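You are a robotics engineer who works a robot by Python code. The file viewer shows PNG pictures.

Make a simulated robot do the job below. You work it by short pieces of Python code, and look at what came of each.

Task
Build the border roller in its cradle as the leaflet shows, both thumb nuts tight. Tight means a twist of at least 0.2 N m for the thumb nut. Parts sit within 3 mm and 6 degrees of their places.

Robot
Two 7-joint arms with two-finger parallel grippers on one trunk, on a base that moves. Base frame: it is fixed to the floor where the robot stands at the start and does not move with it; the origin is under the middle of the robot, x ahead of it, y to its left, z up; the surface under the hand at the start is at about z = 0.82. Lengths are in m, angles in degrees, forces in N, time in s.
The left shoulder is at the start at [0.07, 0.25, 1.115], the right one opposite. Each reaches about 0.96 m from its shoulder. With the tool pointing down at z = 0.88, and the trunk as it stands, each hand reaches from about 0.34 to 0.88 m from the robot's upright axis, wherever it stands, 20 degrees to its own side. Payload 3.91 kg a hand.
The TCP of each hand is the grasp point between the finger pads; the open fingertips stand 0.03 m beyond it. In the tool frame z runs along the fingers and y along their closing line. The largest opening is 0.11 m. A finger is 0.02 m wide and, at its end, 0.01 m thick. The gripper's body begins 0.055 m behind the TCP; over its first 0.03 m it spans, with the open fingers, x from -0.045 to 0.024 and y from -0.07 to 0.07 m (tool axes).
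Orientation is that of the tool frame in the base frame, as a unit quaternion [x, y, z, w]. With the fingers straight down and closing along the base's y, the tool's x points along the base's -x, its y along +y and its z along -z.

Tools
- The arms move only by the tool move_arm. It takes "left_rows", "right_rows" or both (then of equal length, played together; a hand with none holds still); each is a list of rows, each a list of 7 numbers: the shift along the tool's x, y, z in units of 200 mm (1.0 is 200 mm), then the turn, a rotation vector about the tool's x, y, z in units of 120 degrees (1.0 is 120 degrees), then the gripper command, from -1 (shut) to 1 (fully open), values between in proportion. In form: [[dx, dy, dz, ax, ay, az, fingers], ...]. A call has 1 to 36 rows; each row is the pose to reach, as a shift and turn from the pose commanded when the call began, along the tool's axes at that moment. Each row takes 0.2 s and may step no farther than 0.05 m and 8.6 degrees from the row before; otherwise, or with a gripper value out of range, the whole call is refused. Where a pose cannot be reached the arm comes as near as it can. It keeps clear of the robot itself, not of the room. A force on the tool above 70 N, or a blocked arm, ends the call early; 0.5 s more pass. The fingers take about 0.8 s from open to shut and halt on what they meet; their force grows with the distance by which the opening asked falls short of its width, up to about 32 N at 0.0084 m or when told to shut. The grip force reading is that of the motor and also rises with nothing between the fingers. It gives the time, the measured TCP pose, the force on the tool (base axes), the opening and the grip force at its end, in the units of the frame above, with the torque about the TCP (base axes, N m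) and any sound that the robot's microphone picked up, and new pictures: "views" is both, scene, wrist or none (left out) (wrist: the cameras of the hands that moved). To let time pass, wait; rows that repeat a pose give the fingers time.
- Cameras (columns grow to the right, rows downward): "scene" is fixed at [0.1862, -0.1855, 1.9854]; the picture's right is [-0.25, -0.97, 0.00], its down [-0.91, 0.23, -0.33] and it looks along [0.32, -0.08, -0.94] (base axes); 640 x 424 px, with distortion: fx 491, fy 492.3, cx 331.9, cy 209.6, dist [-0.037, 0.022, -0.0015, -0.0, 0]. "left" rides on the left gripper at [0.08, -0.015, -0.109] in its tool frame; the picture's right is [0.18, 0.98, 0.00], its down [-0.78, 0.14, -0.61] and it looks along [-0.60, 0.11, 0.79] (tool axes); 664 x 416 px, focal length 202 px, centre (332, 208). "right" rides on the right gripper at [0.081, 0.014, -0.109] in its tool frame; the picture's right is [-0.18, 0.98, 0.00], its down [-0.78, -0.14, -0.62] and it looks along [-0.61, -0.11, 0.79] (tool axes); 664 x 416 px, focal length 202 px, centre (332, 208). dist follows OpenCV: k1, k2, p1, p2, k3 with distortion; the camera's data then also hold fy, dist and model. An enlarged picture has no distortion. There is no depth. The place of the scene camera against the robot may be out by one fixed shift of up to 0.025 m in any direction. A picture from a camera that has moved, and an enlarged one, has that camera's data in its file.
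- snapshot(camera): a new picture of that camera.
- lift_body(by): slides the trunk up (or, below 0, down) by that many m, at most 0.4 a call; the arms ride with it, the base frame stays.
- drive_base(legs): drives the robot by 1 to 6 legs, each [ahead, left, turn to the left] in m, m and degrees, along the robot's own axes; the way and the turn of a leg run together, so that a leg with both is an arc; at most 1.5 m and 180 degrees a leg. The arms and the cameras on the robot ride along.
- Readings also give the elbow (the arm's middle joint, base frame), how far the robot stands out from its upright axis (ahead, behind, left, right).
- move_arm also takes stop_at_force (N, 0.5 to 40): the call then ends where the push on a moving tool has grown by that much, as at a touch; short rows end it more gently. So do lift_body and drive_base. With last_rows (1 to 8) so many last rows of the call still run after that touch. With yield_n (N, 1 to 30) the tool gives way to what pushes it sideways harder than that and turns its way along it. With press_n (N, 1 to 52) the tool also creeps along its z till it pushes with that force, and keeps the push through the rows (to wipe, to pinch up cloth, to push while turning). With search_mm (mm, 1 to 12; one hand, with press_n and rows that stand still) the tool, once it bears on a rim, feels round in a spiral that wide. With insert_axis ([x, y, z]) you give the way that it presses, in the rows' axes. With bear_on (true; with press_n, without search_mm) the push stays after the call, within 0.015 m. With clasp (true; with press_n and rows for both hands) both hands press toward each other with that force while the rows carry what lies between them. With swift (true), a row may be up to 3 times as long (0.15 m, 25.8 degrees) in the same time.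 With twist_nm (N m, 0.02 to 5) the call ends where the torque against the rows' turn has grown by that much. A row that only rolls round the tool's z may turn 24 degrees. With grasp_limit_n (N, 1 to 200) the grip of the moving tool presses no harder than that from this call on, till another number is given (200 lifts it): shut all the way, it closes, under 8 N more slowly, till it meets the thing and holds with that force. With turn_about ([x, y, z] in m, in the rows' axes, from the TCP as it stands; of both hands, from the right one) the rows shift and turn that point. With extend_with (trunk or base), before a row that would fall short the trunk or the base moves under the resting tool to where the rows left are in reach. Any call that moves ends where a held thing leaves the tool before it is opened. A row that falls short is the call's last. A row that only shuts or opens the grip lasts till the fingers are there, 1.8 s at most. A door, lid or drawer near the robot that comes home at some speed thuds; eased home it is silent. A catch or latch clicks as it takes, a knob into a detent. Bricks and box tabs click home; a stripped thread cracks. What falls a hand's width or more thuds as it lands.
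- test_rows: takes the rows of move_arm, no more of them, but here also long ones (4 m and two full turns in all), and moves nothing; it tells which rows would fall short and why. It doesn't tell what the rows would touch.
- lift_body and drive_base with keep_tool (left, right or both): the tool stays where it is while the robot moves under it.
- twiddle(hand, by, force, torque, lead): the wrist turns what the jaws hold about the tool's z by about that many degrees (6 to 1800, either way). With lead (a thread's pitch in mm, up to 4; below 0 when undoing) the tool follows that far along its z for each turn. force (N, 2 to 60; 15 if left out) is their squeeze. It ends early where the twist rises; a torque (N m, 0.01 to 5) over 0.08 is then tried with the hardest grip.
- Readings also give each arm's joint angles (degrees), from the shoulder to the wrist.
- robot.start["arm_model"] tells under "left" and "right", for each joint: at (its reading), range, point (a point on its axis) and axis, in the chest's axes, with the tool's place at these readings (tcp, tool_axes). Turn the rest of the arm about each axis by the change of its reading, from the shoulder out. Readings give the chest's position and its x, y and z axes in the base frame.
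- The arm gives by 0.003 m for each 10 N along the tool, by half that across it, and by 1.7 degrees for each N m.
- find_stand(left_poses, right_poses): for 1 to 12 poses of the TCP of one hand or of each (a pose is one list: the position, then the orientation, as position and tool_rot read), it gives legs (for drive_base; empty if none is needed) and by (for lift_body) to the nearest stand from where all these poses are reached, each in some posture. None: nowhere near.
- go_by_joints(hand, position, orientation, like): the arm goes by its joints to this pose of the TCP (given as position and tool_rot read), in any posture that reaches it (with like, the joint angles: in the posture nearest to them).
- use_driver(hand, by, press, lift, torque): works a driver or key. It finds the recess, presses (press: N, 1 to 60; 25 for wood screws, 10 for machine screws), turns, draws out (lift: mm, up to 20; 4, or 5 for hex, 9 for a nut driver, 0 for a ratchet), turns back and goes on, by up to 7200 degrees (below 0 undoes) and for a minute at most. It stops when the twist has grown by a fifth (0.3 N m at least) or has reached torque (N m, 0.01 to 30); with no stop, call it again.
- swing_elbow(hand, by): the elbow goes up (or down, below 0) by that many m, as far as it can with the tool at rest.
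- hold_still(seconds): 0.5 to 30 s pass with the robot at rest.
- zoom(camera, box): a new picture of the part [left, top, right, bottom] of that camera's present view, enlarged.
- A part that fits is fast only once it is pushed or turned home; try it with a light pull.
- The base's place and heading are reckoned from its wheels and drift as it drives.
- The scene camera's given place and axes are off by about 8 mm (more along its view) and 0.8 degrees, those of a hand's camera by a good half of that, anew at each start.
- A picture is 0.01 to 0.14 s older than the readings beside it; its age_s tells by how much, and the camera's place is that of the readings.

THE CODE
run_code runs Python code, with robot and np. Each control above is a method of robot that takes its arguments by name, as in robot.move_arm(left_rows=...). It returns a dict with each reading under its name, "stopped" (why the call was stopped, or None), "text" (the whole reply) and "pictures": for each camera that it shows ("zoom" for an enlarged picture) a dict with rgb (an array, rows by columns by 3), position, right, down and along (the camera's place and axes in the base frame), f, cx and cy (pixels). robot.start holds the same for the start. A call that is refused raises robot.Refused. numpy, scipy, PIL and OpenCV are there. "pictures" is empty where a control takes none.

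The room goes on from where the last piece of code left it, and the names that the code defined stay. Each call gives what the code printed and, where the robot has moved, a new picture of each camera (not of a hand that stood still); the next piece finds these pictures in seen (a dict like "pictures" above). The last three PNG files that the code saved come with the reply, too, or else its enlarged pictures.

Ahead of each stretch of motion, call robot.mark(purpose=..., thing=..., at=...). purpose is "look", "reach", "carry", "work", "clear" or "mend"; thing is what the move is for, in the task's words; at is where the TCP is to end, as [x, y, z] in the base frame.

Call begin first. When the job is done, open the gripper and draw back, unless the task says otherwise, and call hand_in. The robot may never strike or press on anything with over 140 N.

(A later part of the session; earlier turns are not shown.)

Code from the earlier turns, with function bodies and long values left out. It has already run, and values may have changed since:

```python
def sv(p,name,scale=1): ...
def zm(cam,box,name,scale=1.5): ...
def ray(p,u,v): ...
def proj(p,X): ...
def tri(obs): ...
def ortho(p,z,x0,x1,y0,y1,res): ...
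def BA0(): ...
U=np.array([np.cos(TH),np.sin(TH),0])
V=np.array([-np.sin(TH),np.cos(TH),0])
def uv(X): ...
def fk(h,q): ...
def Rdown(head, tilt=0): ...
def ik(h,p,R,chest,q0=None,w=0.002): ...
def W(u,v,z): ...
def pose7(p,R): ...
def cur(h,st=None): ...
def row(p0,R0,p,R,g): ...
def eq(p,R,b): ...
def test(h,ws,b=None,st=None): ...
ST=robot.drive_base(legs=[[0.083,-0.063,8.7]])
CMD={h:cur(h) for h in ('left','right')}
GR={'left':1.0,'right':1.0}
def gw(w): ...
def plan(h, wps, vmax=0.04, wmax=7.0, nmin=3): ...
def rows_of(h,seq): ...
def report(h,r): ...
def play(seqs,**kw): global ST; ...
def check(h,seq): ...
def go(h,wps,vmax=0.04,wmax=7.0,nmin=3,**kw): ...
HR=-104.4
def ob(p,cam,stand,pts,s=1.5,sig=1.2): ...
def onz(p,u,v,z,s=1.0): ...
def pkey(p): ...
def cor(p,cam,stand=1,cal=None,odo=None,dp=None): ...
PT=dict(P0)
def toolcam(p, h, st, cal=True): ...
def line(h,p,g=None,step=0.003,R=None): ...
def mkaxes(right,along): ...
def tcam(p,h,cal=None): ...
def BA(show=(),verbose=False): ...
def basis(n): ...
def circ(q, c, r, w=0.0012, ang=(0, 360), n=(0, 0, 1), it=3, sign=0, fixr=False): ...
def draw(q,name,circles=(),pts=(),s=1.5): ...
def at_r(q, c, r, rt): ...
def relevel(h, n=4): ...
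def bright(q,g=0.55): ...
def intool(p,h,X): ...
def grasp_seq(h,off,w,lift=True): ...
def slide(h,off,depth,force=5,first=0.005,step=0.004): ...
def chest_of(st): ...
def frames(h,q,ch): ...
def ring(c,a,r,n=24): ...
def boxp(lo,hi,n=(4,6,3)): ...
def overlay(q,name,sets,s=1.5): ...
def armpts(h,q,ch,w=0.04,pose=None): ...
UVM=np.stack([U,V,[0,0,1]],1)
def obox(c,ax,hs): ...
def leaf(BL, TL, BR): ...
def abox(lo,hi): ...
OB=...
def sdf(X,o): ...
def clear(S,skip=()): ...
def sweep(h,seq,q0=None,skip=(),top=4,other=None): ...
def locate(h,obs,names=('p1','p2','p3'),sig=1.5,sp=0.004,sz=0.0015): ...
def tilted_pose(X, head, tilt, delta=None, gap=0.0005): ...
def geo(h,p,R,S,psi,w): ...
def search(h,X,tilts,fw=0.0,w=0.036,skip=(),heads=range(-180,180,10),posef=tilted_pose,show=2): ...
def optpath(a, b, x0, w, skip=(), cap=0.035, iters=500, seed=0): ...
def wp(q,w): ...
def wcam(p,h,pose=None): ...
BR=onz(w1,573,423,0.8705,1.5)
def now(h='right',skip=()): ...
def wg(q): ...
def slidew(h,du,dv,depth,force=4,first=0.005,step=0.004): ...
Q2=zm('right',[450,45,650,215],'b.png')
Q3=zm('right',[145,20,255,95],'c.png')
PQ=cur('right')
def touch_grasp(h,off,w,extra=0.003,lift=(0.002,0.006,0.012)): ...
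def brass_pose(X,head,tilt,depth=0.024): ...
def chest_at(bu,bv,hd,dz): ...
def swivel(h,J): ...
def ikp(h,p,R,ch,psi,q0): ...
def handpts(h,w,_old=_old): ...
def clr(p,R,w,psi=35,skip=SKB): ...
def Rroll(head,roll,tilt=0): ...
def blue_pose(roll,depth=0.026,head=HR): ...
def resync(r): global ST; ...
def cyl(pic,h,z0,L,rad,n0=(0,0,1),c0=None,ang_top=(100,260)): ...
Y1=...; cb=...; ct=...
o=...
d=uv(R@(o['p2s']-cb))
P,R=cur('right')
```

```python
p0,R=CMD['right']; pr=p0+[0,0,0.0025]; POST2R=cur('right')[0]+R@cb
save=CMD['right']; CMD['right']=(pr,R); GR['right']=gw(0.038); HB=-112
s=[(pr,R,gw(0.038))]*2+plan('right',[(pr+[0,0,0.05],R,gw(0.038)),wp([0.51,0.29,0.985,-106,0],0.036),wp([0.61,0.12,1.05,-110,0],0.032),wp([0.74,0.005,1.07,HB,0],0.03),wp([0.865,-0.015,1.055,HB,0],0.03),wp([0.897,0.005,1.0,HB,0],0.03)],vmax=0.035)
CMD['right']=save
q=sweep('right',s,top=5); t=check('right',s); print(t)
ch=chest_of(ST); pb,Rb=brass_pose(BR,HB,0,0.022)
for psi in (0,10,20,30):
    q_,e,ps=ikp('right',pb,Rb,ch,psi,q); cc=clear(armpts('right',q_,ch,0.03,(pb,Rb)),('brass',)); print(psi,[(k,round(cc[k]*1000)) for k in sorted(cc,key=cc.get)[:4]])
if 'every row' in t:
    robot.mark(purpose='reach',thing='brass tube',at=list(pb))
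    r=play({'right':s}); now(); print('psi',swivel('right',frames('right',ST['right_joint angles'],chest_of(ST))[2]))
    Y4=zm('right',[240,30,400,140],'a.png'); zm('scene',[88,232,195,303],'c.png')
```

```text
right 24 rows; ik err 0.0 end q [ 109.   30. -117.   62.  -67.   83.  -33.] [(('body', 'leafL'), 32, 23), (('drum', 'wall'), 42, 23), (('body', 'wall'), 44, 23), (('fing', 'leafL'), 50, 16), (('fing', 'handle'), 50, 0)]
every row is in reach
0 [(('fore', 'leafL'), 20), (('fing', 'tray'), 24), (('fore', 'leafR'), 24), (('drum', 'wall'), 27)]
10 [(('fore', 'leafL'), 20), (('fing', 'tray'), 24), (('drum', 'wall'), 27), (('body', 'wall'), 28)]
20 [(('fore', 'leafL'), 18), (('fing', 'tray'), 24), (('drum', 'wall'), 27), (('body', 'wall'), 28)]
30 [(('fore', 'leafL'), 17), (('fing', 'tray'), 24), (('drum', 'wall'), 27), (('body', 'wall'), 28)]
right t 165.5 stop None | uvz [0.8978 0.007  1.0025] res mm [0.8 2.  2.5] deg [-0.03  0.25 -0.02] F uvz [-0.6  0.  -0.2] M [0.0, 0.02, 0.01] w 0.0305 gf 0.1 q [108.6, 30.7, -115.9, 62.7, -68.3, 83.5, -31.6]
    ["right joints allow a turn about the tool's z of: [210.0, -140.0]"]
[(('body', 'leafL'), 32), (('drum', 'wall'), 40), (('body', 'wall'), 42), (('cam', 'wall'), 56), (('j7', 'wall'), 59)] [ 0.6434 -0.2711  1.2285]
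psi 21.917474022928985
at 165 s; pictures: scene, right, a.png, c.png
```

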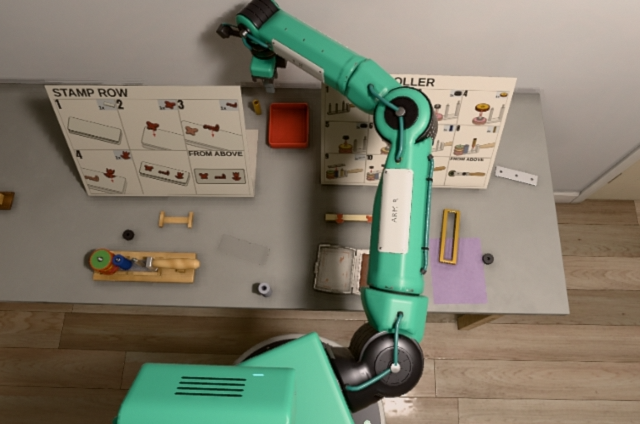

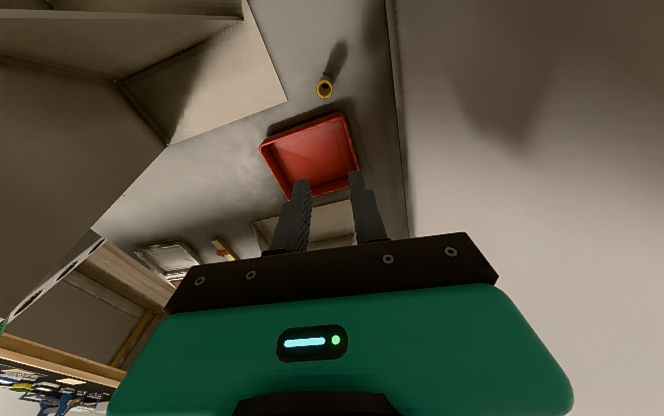

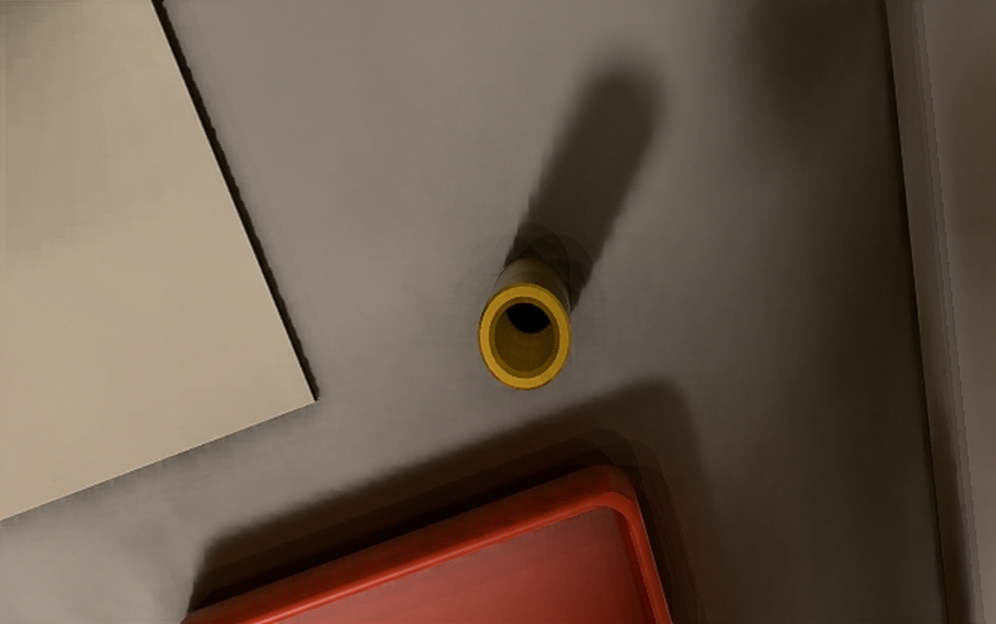

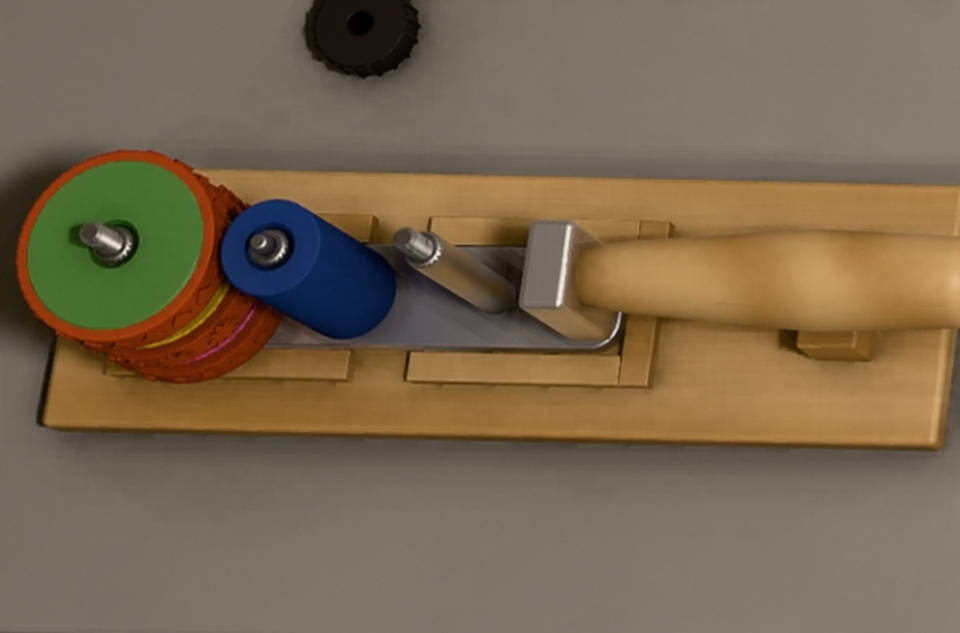

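```python
w=wcam(Y4,'right'); c,r_,m,_=circ(w,onz(w,525,337,0.871,1.5),0.008,w=0.0006); print(uv(c),r_,m,'base corner',uv(onz(w,316,400,0.823,1.5)),'edge',uv(onz(w,912,300,0.82,1.5)))
BR=c.copy(); RBR=r_
OB['brass']=abox(uv(BR)-[0.008,0.008,0.07],uv(BR)+[0.008,0.008,0.0005])
CMD['right']=(0.4*CMD['right'][0]+0.6*cur('right')[0],CMD['right'][1])
pb,Rb=brass_pose(BR,HB,0,0.022); g=gw(0.032)
s=plan('right',[(pb+[0,0,0.075]-0.02*V-0.004*U,Rb,g),(pb+[0,0,0.033],Rb,g),(pb,Rb,g)],vmax=0.022); sweep('right',s,top=6); t=check('right',s); print(t)
if 'every row' in t:
    r=play({'right':s}); now(skip=('brass',))
    Y5=zm('right',[272,150,392,230],'a.png')
    w=bright(wcam(Y5,'right')); c,r_,m,_=circ(w,BR,RBR,w=0.0025,it=4,sign=-1); print(uv(c),r_,m); draw(w,'b.png',[(c,r_)]); P,R=cur('right'); print('in tool',R.T@(c-P))
```

```text
[0.9089 0.0606 0.871 ] 0.00809861360345679 6.36704601306064e-05 base corner [0.8569 0.0581 0.823 ] edge [0.9881 0.0361 0.82  ]
right 8 rows; ik err 0.0 end q [  96.   22. -117.   52.  -70.   75.  -33.] [(('fing', 'brass'), 8, 6), (('fore', 'leafL'), 15, 7), (('fing', 'tray'), 24, 6), (('body', 'leafL'), 29, 1), (('drum', 'leafL'), 29, 6), (('drum', 'wall'), 31, 5)]
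every row is in reach
right t 167.4 stop None | uvz [0.91   0.0636 0.8767] res mm [ 1.   3.  -1.8] deg [ 0.03  0.16 -0.02] F uvz [ 0.2  0.5 -0.4] M [-0.05, 0.02, 0.01] w 0.0313 gf 0.1 q [97.0, 21.8, -117.1, 52.2, -69.2, 75.0, -32.7]
    ["right joints allow a turn about the tool's z of: [210.0, -140.0]"]
[(('fore', 'leafL'), 15), (('fing', 'tray'), 27), (('drum', 'wall'), 30), (('body', 'wall'), 31), (('drum', 'leafL'), 31)] [ 0.66   -0.2044  1.1605]
[0.9095 0.0621 0.871 ] 0.008511380150369301 3.820229390775684e-05
in tool [-0.0015 -0.0003  0.0057]
at 167 s; pictures: scene, right, a.png, b.png
```

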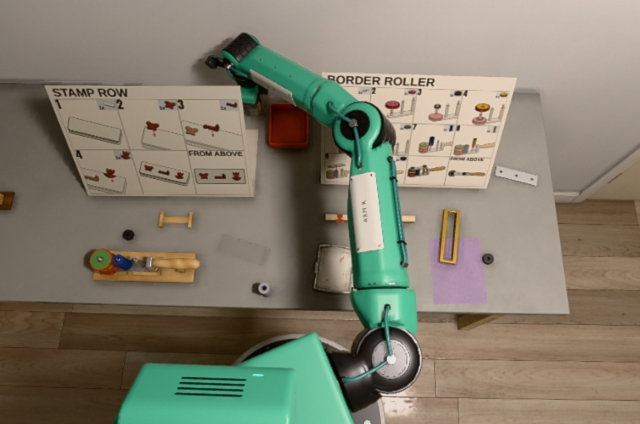

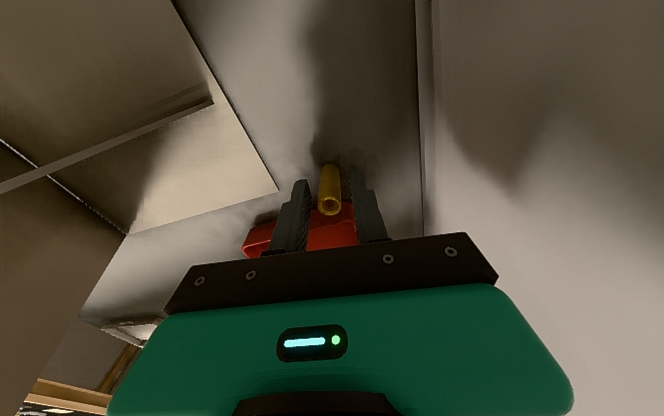

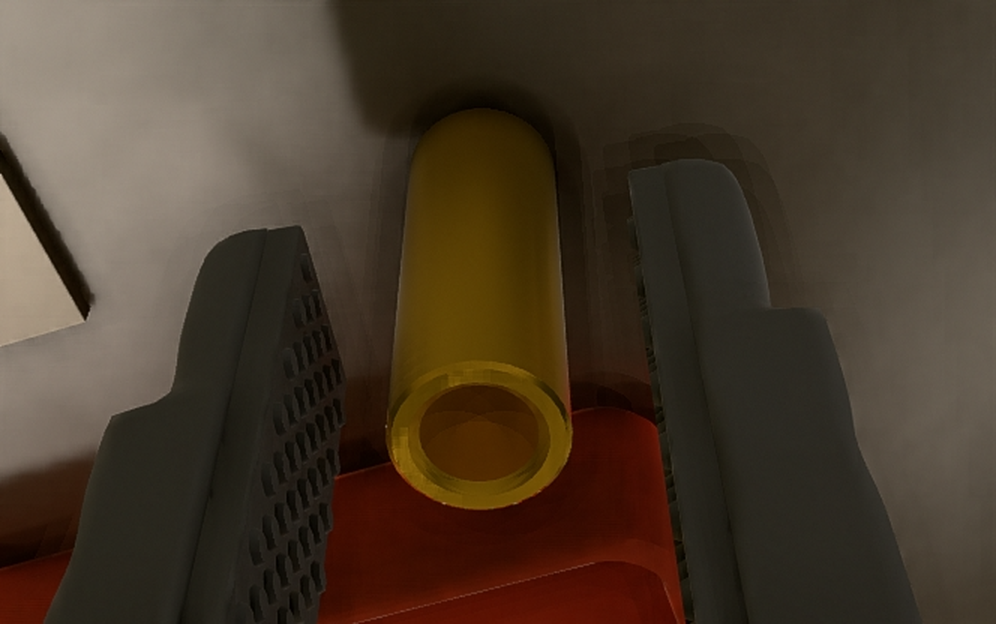

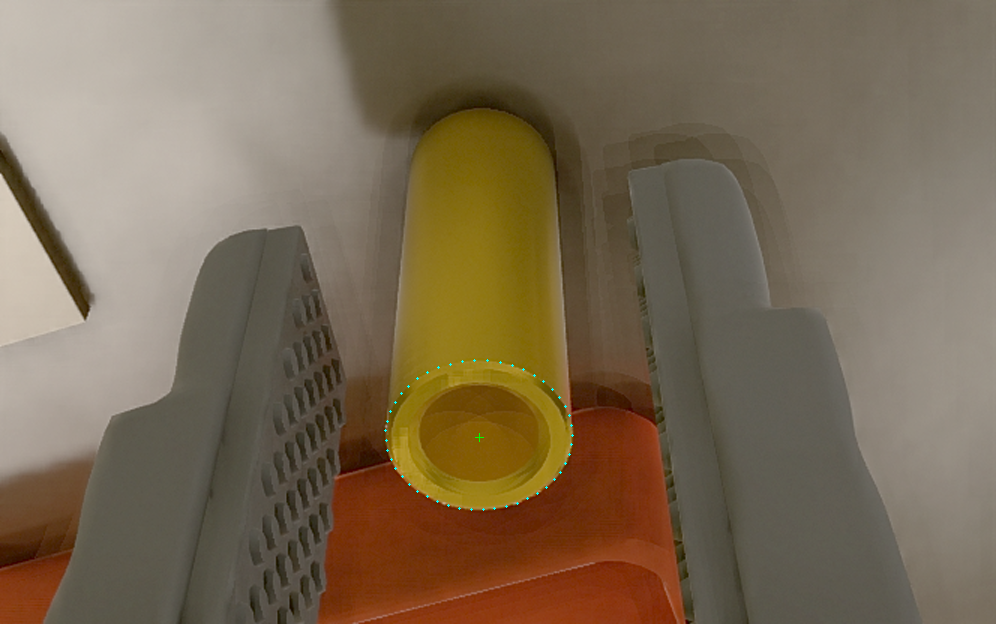

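```python
print('before'); ct0,cb0=cyl(Y5,'right',0.0060,0.0505,0.0085,c0=np.array([-0.0015,-0.0003,0.006]))
p0,R=CMD['right']; p=p0+R@np.array([-0.0012,-0.0003,0])
seq=[(p,R,gw(0.025)),(p,R,gw(0.020)),(p,R,gw(0.014)),(p,R,-1),(p,R,-1),(p,R,-1),(p+[0,0,0.003],R,-1),(p+[0,0,0.01],R,-1)]
r=play({'right':seq}); Y6=zm('right',[272,150,392,230],'a.png')
ct,cb=cyl(Y6,'right',0.0060,0.0505,0.0085)
if abs(ct[0])<0.003 and r['right_width']>0.012:
    RT=Rdown(HR); P3=POST2R-0.04*V-0.0004*U; tgt=np.r_[P3[:2],0.912]-RT@cb
    OB.pop('brass')
    s=plan('right',[(p+[0,0,0.04],R,-1),(p+[0,0,0.09]-0.025*V-0.006*U,R,-1),wg([0.893,0.0,1.02,HB,0]),wg([0.86,-0.017,1.07,HB,0]),wg([0.74,0.0,1.085,HB,0]),wg([0.60,0.12,1.06,-109,0]),(tgt+[0,0,0.035]-0.035*V+0.015*U,RT,-1),(tgt,RT,-1)],vmax=0.03)
    sweep('right',[(a,b_,gw(0.017)) for a,b_,g in s],top=6); print('tube end',min(sdf((a+b_@cb)[None]@UVM,OB[k])[0] for a,b_,g in s for k in ('leafL','leafR','tray')))
    t=check('right',s); print(t)
    if 'every row' in t:
        robot.mark(purpose='carry',thing='brass tube',at=[tgt[0],tgt[1],0.893])
        r=play({'right':s}); Y7=zm('right',[240,45,420,225],'c.png'); Y8=zm('right',[272,120,392,230],'a.png')
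```

```text
before
top [-0.0017 -0.0003  0.006 ] 0.00852 0.021 bottom [-0.0015 -0.0002  0.0565] 0.032 axis deg [0.3023 0.165 ]
right t 169.6 stop None | uvz [0.9094 0.0614 0.8871] res mm [ 0.9  1.9 -1.4] deg [-0.1   0.35 -0.02] F uvz [ 0.2  0.1 -1.4] M [-0.02, -0.04, -0.02] w 0.016 gf 30.8 q [97.8, 22.1, -116.9, 52.5, -69.1, 76.1, -32.7]
    ["right joints allow a turn about the tool's z of: [210.0, -140.0]"]
top [-0.0003  0.0001  0.006 ] 0.00816 0.074 bottom [0.     0.0003 0.0565] 0.03 axis deg [0.3113 0.3018]
right 27 rows; ik err 0.0 end q [ 113.   -5. -110.   88.  -65.   71.   18.] [(('fore', 'leafL'), 19, 0), (('fing', 'tray'), 24, 0), (('drum', 'leafL'), 29, 0), (('body', 'leafL'), 29, 4), (('drum', 'wall'), 31, 1), (('body', 'wall'), 33, 0)]
tube end 0.03447267499369221
every row is in reach
right t 175.4 stop None | uvz [0.4849 0.309  0.9704] res mm [0.2 1.4 1.9] deg [-0.05  0.25  0.27] F uvz [ 0.5 -0.3 -1.3] M [-0.01, 0.02, -0.01] w 0.016 gf 31.5 q [114.0, -5.3, -110.1, 88.0, -63.7, 70.4, 17.8]
    ["right joints allow a turn about the tool's z of: [150.0, -190.0]"]
at 175 s; pictures: scene, right, b.png, c.png, a.png
```

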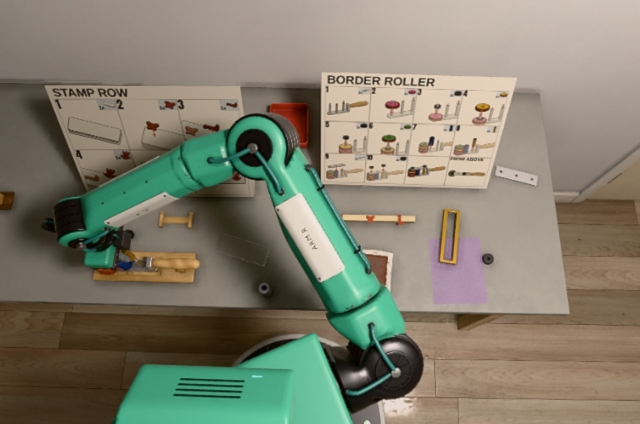

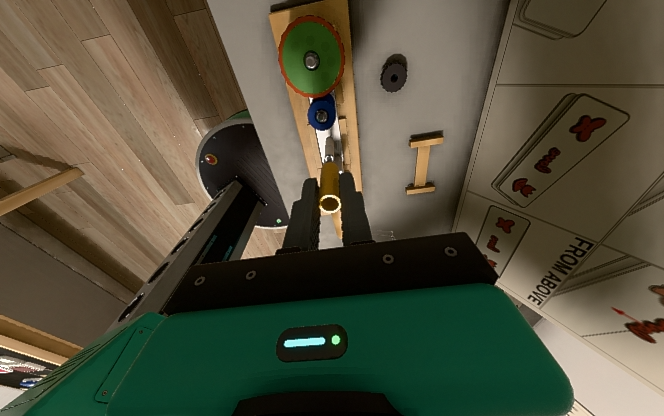

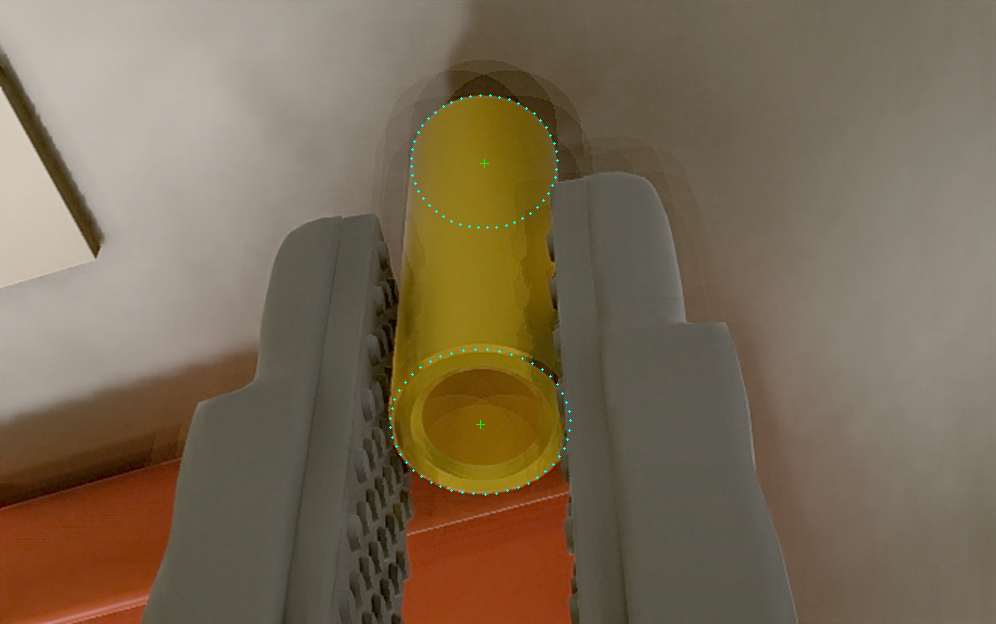

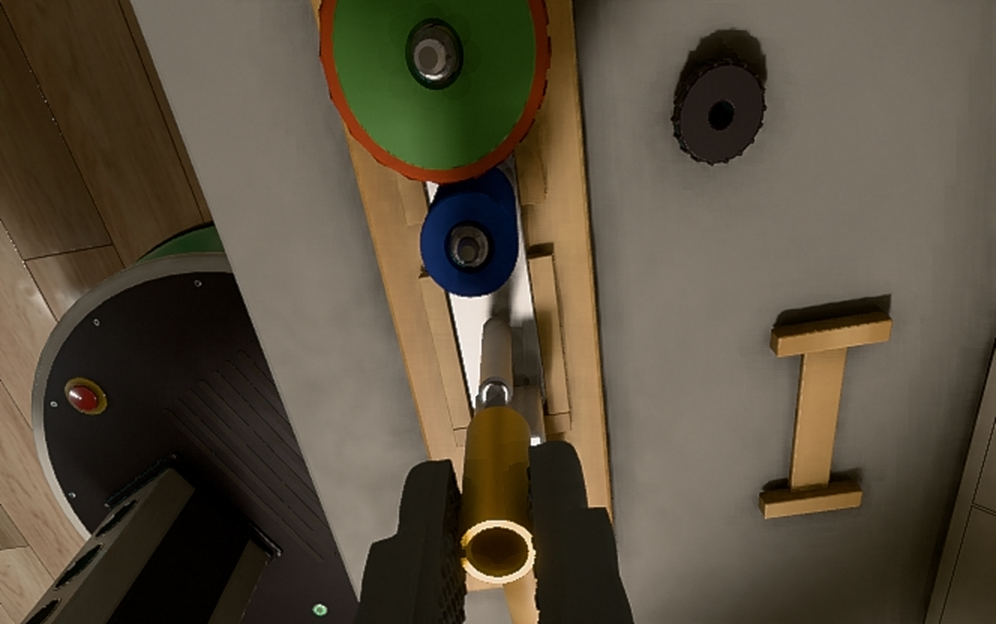

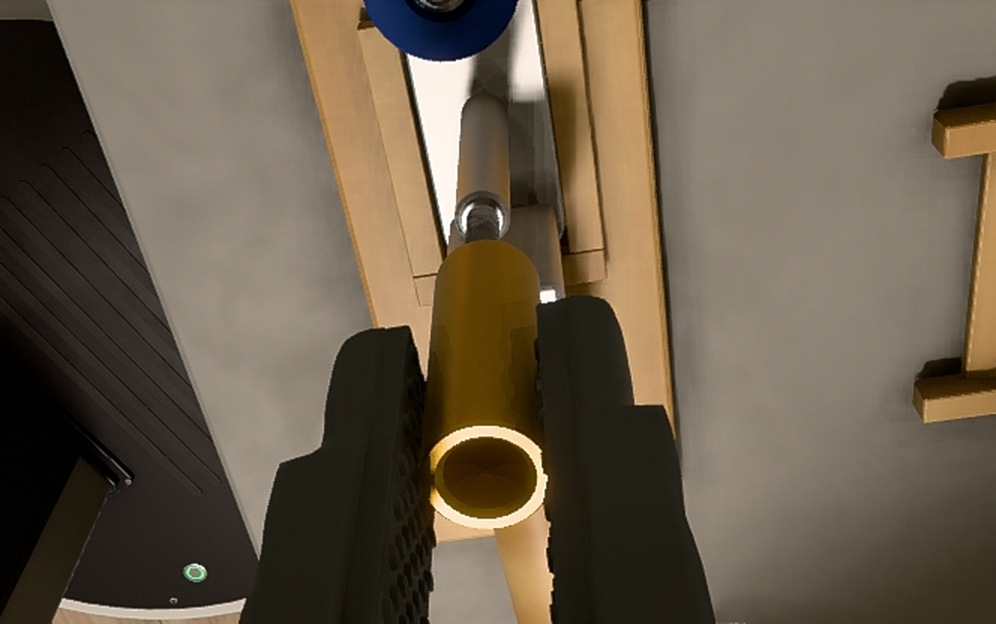

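```python
PT['p3sh']=np.r_[PT['p3s'][:2],0.8872]
o,(P,R)=locate('right',[(Y7,dict(p1s=(427,54),p2s=(467,251),nutL=(721,115),fC=(552,254))),(Y8,dict(p3sh=(483,219),fB=(358,30)))],names=('p1s','p3s','p3sh'),sp=0.006)
d=uv(R@(o['p3sh']-cb)); print('to go',d)
if np.abs(d[:2]).max()<0.005:
    r=slidew('right',d[0],d[1],0.0815,force=5,first=0.005); Y9=zm('right',[257,100,407,230],'a.png')
    P,R=cur('right'); print('bottom',uv(P+R@cb))
```

```text
pose fix mm [ 2.8 -4.2 -1.6] deg [ 0.16 -0.12  0.01] res [ 0.9  1.9  0.1  1.   1.5 -1.6 -0.2  1.  -1.1 -2.4 -0.6  0.3]
{'p1s': array([0.0813, 0.0007, 0.0668]), 'p3s': array([ 0.0018, -0.0006,  0.0672]), 'p3sh': array([ 0.0018, -0.0006,  0.0816])}
to go [-0.001   0.0018 -0.0251]
right t 177.5 stop stopped in row 8 (right hand): the force on the tool changed by as much as was asked; the commanded pose now lies on the row's line, as far along as the tool got | uvz [0.4809 0.31   0.9473] res mm [0. 0. 0.] deg [-0.05  0.25  0.27] F uvz [0.2 0.1 0.6] M [0.02, -0.01, -0.01] w 0.016 gf 31.1 q [112.3, -6.2, -111.4, 88.2, -65.3, 68.6, 18.8]
    ["right joints allow a turn about the tool's z of: [150.0, -190.0]", "stopped in row 8 (right hand): the force on the tool changed by as much as was asked; the commanded pose now lies on the row's line, as far along as the tool got"]
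bottom [0.481  0.31   0.8908]
at 178 s; pictures: scene, right, a.png
```

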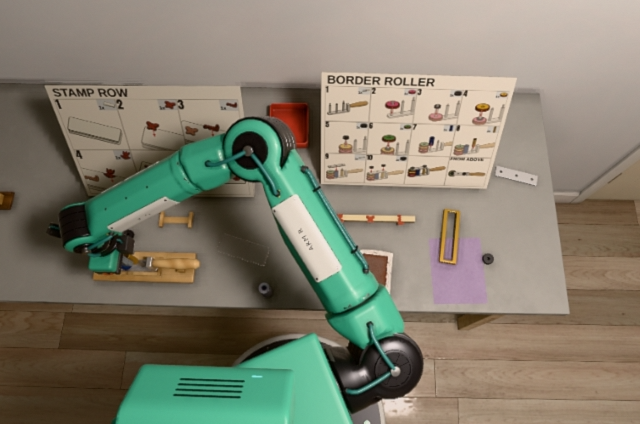

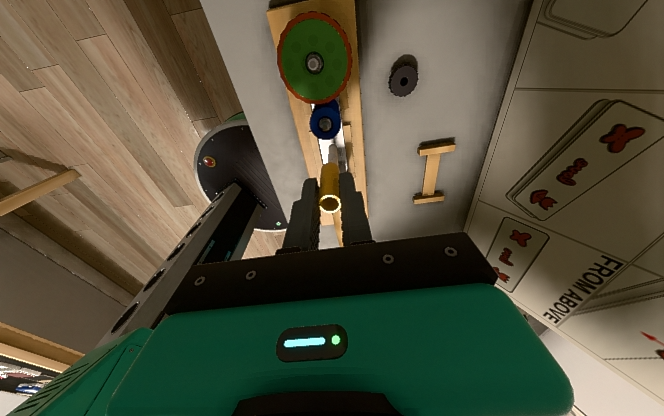

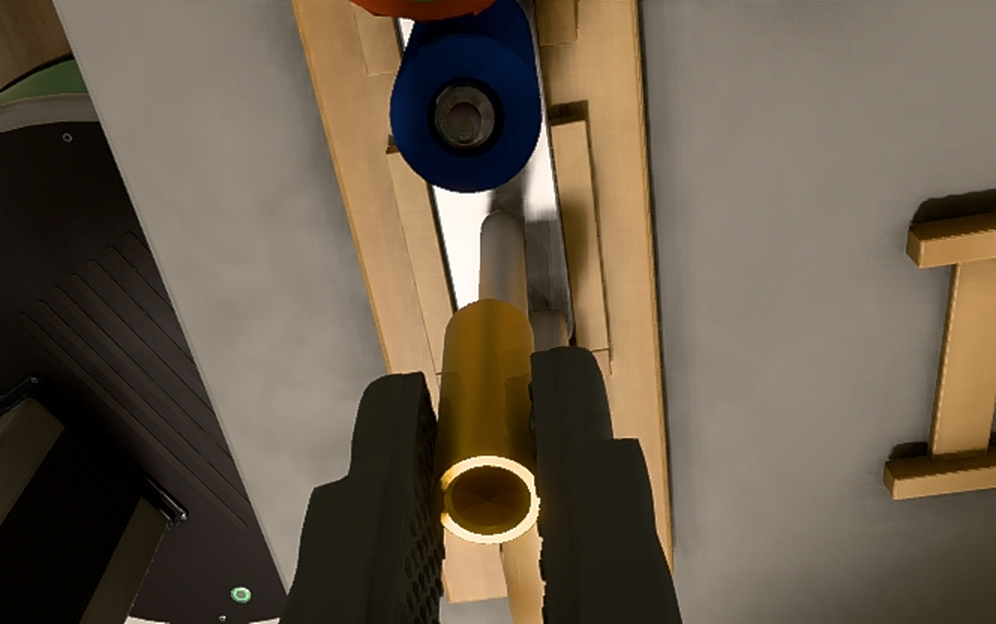

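```python
Y10=zm('right',[272,120,392,200],'b.png'); Y11=zm('right',[260,30,420,140],'c.png')
o,(P,R)=locate('right',[(Y9,dict(p2s=(464,129),fC=(585,119),fB=(387,153)))],names=('p1s','p3s','p3sh'),sp=0.006)
e=bright(tcam(Y10,'right')); ct2,cb2=cyl(Y9,'right',0.006,0.0505,0.0085)
draw(e,'a.png',[(o['p3sh']+[0,0,z],0.005) for z in (0,0.02,0.051)]+[(cb2,0.0085)])
print(uv(R@(o['p3sh']-cb2)))
```

```text
pose fix mm [ 3.4 -3.1  0.1] deg [-0.11  0.02 -0.01] res [-0.  -0.6  0.2  0.5 -0.1  0.4]
{'p1s': array([0.0794, 0.0041, 0.045 ]), 'p3s': array([-0.0001,  0.0028,  0.0458]), 'p3sh': array([-0.0001,  0.0028,  0.0602])}
top [-0.0003  0.0002  0.006 ] 0.00631 0.036 bottom [-0.0001  0.0002  0.0565] 0.096 axis deg [0.2219 0.0982]
[ 0.0026  0.     -0.0037]
at 178 s; pictures: c.png, b.png, a.png
```

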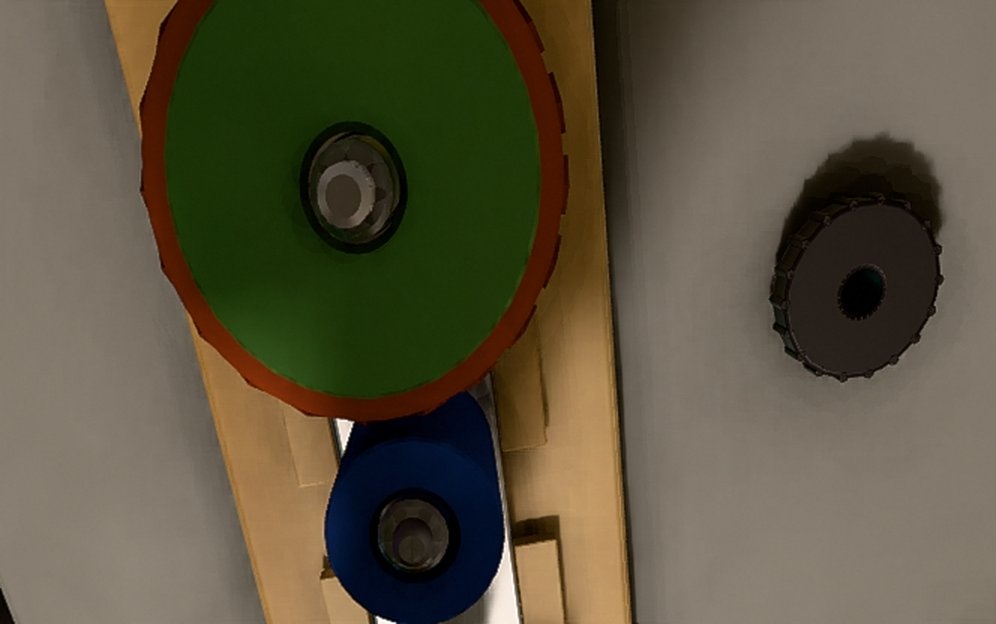

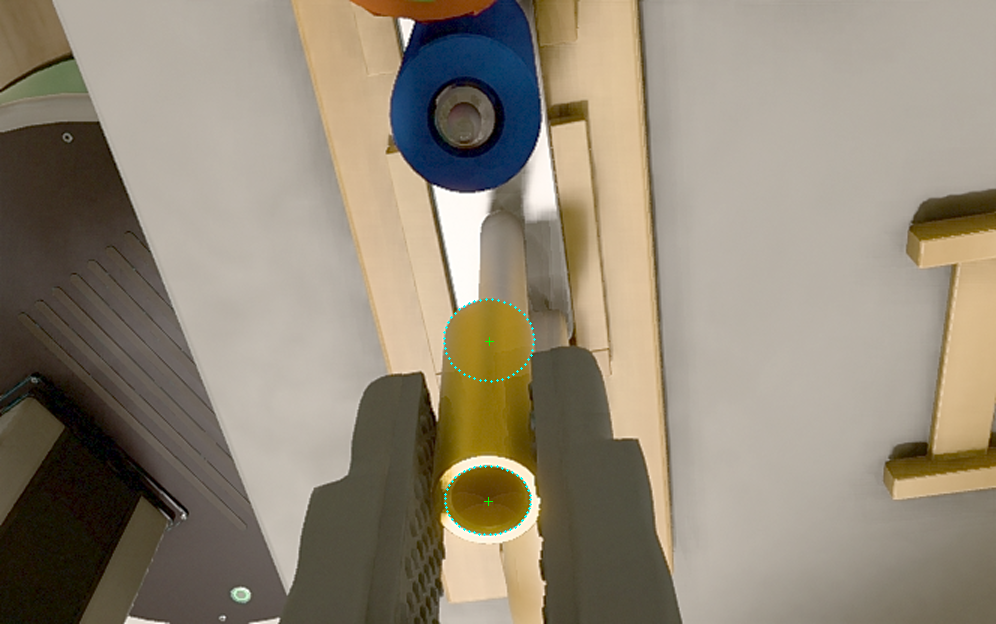

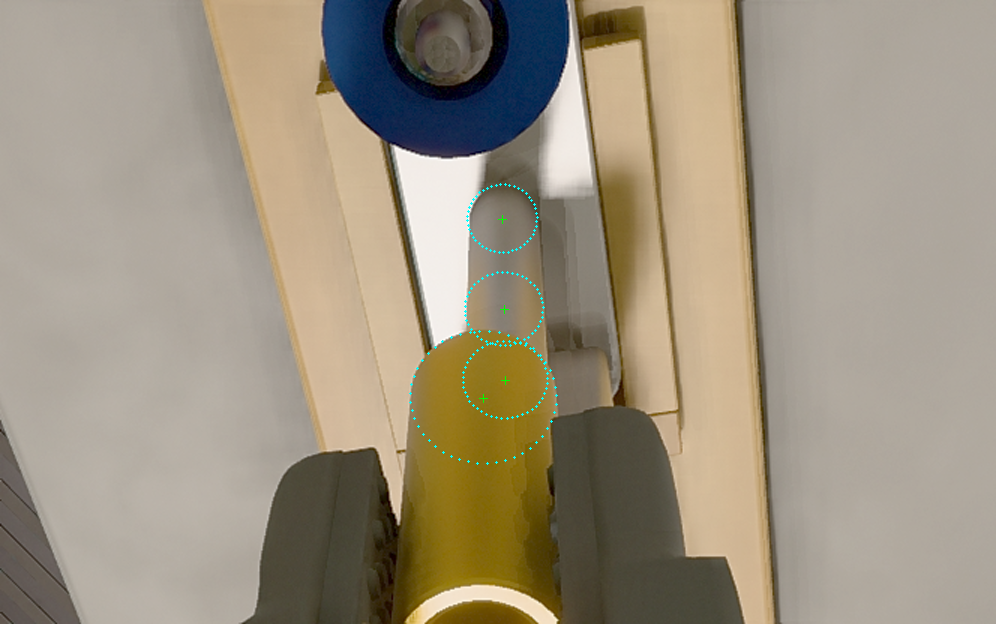

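```python
p0,R=CMD['right']; p1=p0+0.0027*U
seq=[(p0+0.0015*U+[0,0,0.0012],R,-1),(p1+[0,0,0.0012],R,-1),(p1,R,-1)]+[(p1-[0,0,dz],R,-1) for dz in np.arange(0.002,0.0581,0.004)]
r=play({'right':seq},stop_at_force=5); Y9=zm('right',[257,100,407,230],'a.png')
P,R=cur('right'); print('bottom',uv(P+R@cb))
```

```text
right t 181.7 stop stopped in row 18 (right hand): the force on the tool changed by as much as was asked; the commanded pose now lies on the row's line, as far along as the tool got | uvz [0.4855 0.3102 0.8937] res mm [0. 0. 0.] deg [-0.09 -0.07  0.18] F uvz [-1.6  0.   0.1] M [-0.05, 0.08, -0.01] w 0.016 gf 30.9 q [108.1, -7.3, -115.0, 87.8, -69.3, 64.7, 19.9]
    ["right joints allow a turn about the tool's z of: [160.0, -190.0]", "stopped in row 18 (right hand): the force on the tool changed by as much as was asked; the commanded pose now lies on the row's line, as far along as the tool got"]
bottom [0.4859 0.3101 0.8372]
at 182 s; pictures: scene, right, a.png
```

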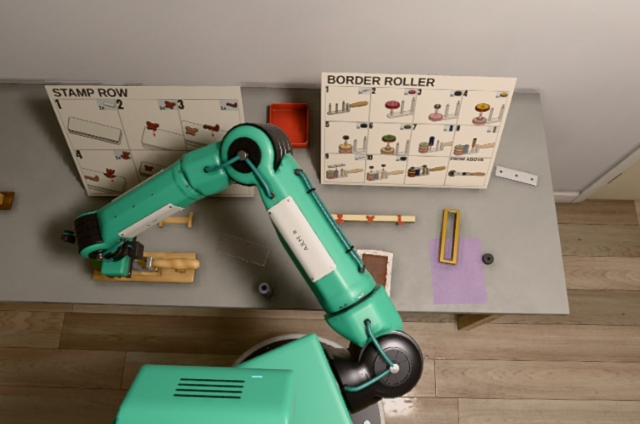

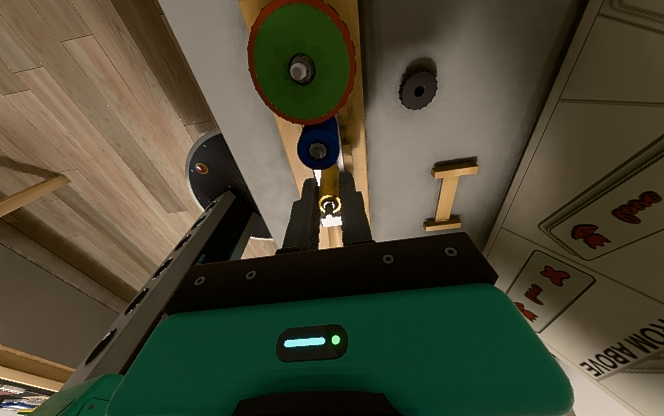

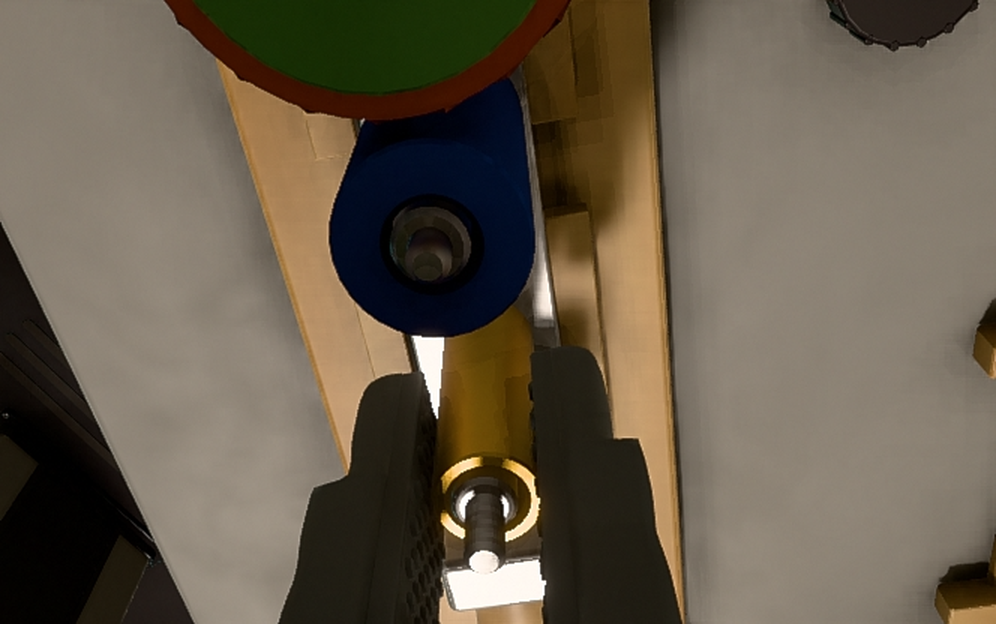

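```python
POST3R=cur('right')[0]+cur('right')[1]@cb
w=wcam(Q2,'right',PQ); zp=0.8245
H=[]
for u,v in [(681,155),(524,375),(410,537)]:
    c,r_,m,_=circ(w,onz(w,u,v,zp,1.5),0.004,w=0.0008); H.append(c); print(uv(c),round(r_,5),m)
C=[onz(w,u,v,zp,1.5) for u,v in [(669,53),(823,67),(430,586),(326,579)]]
ax=(H[0]-H[2])/np.linalg.norm(H[0]-H[2]); ay=np.cross([0,0,1],ax); print('spacing',np.linalg.norm(H[0]-H[1]),np.linalg.norm(H[2]-H[1]),'heading',np.degrees(np.arctan2(-ax[1],-ax[0])))
for c in C: print((c-H[1])@ax,(c-H[1])@ay)
print('thick',[uv(onz(w,316,570,z,1.5))-uv(C[3]) for z in (0.8205,0.8195,0.8215)])
w=wcam(Q3,'right',PQ); NR=onz(w,474,320,0.829,1.5); c,r_,m,_=circ(w,NR,0.0038,w=0.0006); print('nutR',uv(c),r_); NR=c; c2,r2,m,_=circ(w,c,0.012,w=0.001); print(uv(c2),r2)
print('nut side',[uv(onz(w,728,408,z,1.5))-uv(onz(w,668,411,0.829,1.5)) for z in (0.822,0.821,0.820,0.819)])
```

```text
[ 0.744  -0.573   0.8245] 0.00374 6.430365004649226e-05
[ 0.7337 -0.6121  0.8245] 0.0037 8.612393071807728e-05
[ 0.7235 -0.6513  0.8245] 0.00365 0.00014153958944637885
spacing 0.04036598671576559 0.04054063677829712 heading -119.08346261726182
0.05411604363500254 0.014008723796080532
0.05442513720651622 -0.01349928086508489
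-0.0543667142141519 -0.014242326118085775
-0.054274376962599825 0.013758037737325365
thick [array([-0.0002,  0.    , -0.004 ]), array([ 0.0006, -0.0008, -0.005 ]), array([-0.001 ,  0.0009, -0.003 ])]
nutR [ 0.51   -0.5159  0.829 ] 0.004072630412024447
[ 0.5096 -0.5158  0.829 ] 0.012690596568158425
nut side [array([ 0.0014, -0.0004, -0.007 ]), array([ 0.001 , -0.0004, -0.008 ]), array([ 0.0006, -0.0004, -0.009 ]), array([ 0.0001, -0.0003, -0.01  ])]
at 182 s; pictures: none, as the robot has not moved
```

```python
def rows_of(h,seq):
    p0,R0=CMD[h]; out=[]; prev=np.zeros(3)
    for p,R,g in seq:
        r=row(p0,R0,p,R,g); v=np.array(r[3:6])*120; n=np.linalg.norm(v)
        if n>1e-6:
            alt=v*(n-360)/n
            if np.linalg.norm(alt-prev)<np.linalg.norm(v-prev): v=alt
        prev=v; r[3:6]=list(map(float,v/120)); out.append(r)
    return out
p0,R=CMD['right']; p0=p0-0.0006*U
PL=H[1]-0.002*U+0.001*V; HP=-299.1
save=CMD['right']; CMD['right']=(p0,R); GR['right']=gw(0.032)
s=[(p0,R,gw(0.032))]*2+plan('right',[(p0+[0,0,0.05],R,gw(0.032)),wp([0.51,0.24,0.975,-118,0],0.036),wp([0.59,-0.2,0.975,-205,0],0.045),wp([0.68,-0.58,0.945,-285,0],0.048),(np.r_[PL[:2],0.89],Rdown(HP),gw(0.048)),(np.r_[PL[:2],0.860],Rdown(HP),gw(0.048))],vmax=0.042,wmax=7.4)
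CMD['right']=save
q=sweep('right',s,top=5); t=check('right',s); print(t)
if 'every row' in t:
    robot.mark(purpose='reach',thing='top plate',at=[PL[0],PL[1],0.85])
    r=play({'right':s}); now()
    Z5=zm('right',[240,90,420,240],'a.png'); zm('scene',[88,232,195,303],'c.png')
```

```text
right 34 rows; ik err 0.0001 end q [ 143.  109. -135.   81. -106.   95.  106.] [(('fing', 'handle'), 10, 0), (('body', 'leafR'), 34, 33), (('fing', 'leafR'), 42, 28), (('j7', 'leafR'), 51, 33), (('drum', 'leafR'), 53, 33)]
every row is in reach
right t 189.8 stop None | uvz [ 0.7329 -0.6114  0.8604] res mm [ 1.1 -0.4  0.4] deg [0.04 0.16 0.03] F uvz [0.2 0.1 0.3] M [0.0, -0.02, 0.02] w 0.0472 gf 0.0 q [109.9, 102.5, -115.1, 81.7, -93.3, 83.7, 108.6]
    ["right joints allow a turn about the tool's z of: [60.0, -280.0]"]
[(('body', 'leafR'), 34), (('j7', 'leafR'), 51), (('drum', 'leafR'), 53), (('fing', 'baseR'), 59), (('fing', 'leafR'), 60)] [ 0.3617 -0.6206  1.0921]
at 190 s; pictures: scene, right, a.png, c.png
```

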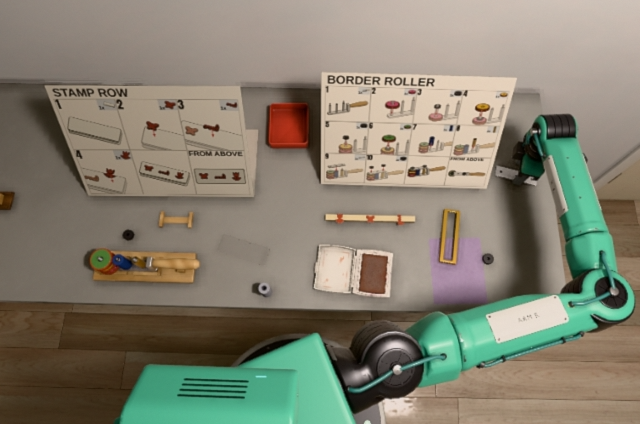

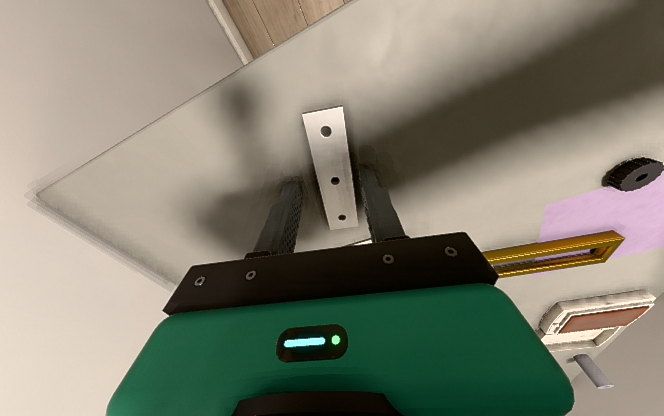

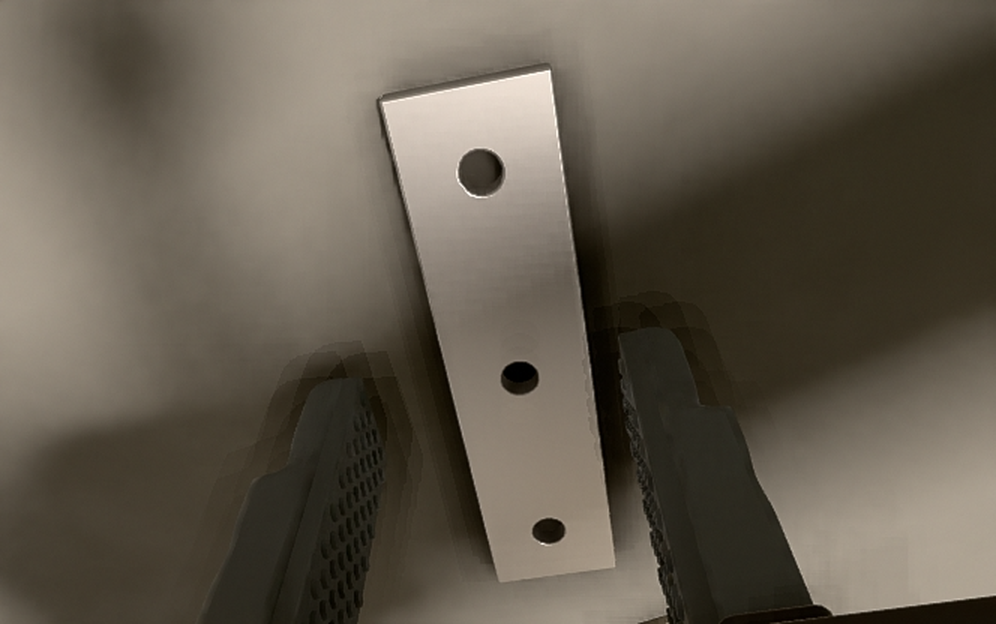

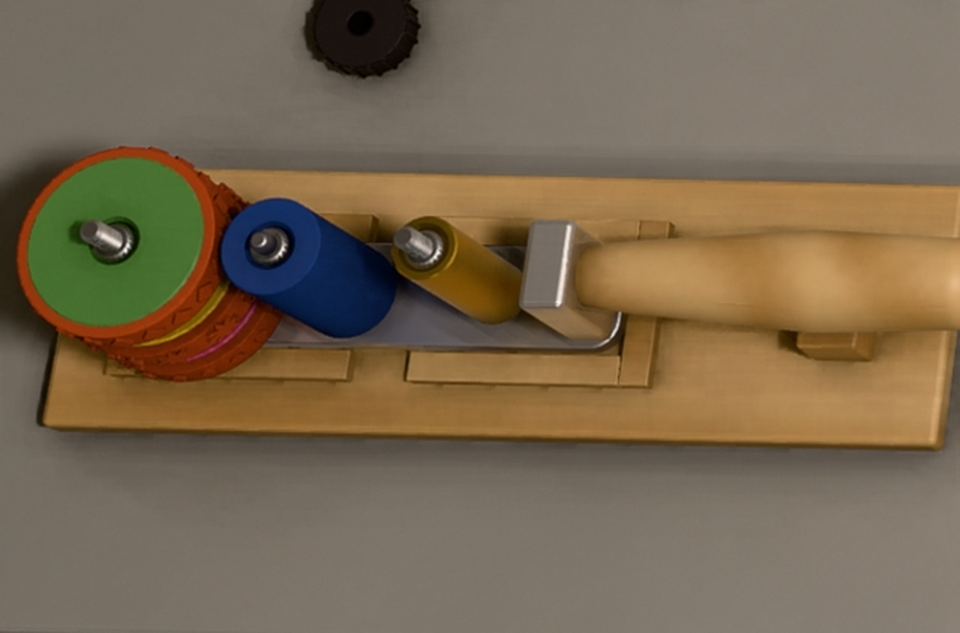

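```python
def holes(pic,px,z):
    e=bright(tcam(pic,'right')); out=[]
    for u,v in px:
        c,r_,m,_=circ(e,onz(e,u,v,z,1.5),0.0037,w=0.0007); out.append(c)
    out=np.array(out); k=0.08/np.linalg.norm(out[0]-out[2]); o2=e['position']+(out-e['position'])*k
    print(out,'span',0.08/k,'scaled',o2[1],'yaw',np.degrees(np.arctan2(*(out[0]-out[2])[[1,0]]))); return out,o2
Ht,Hs=holes(Z5,[(480,173),(520,378),(548,531)],0.0364)
```

```text
[[ 0.0409  0.0048  0.0364]
 [ 0.0004  0.0047  0.0364]
 [-0.0397  0.0046  0.0364]] span 0.0805682884175661 scaled [0.001  0.0048 0.0354] yaw 0.1321321928260276
at 190 s; pictures: none, as the robot has not moved
```

```python
def touch_grasp(h,off,w,extra=0.003,lift=(0.002,0.006,0.012),back=0.0004,pre=0.011):
    p0,R=CMD[h]; off=np.array(off); pxy=p0+R@(off*[1,1,0]); zt=R[:,2]; g=min(GR[h],gw(w+pre))
    ds=np.r_[off[2]*0.3,off[2]-0.003,np.arange(off[2]-0.0015,off[2]+extra+1e-6,0.0015)]
    seq=[(pxy+zt*d,R,g if i else GR[h]) for i,d in enumerate(ds)]; pe=seq[-1][0]-zt*back
    seq+=[(pe,R,gw(w+0.002)),(pe,R,gw(w-0.005)),(pe,R,-1),(pe,R,-1),(pe,R,-1)]+[(pe+[0,0,d],R,-1) for d in lift]
    r=play({h:seq},stop_at_force=3,last_rows=5+len(lift))
    CMD[h]=(np.r_[pxy[:2],cur(h)[0][2]],R)
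    return r
r=touch_grasp('right',[0.0006,0.0045,0.0100],0.028,back=0.0001,pre=0.014)
Z6=zm('right',[240,100,420,245],'a.png')
```

```text
right t 193.8 stop None | uvz [ 0.7279 -0.6091  0.8608] res mm [0.6 1.4 1.7] deg [-0.02  0.26  0.03] F uvz [ 0.8 -0.2  0. ] M [0.02, 0.0, -0.01] w 0.0274 gf 31.6 q [108.8, 103.2, -113.9, 83.1, -93.5, 83.9, 109.3]
    ["right joints allow a turn about the tool's z of: [60.0, -280.0]", 'a touch in row 6; it went on from row 7']
at 194 s; pictures: scene, right, a.png
```

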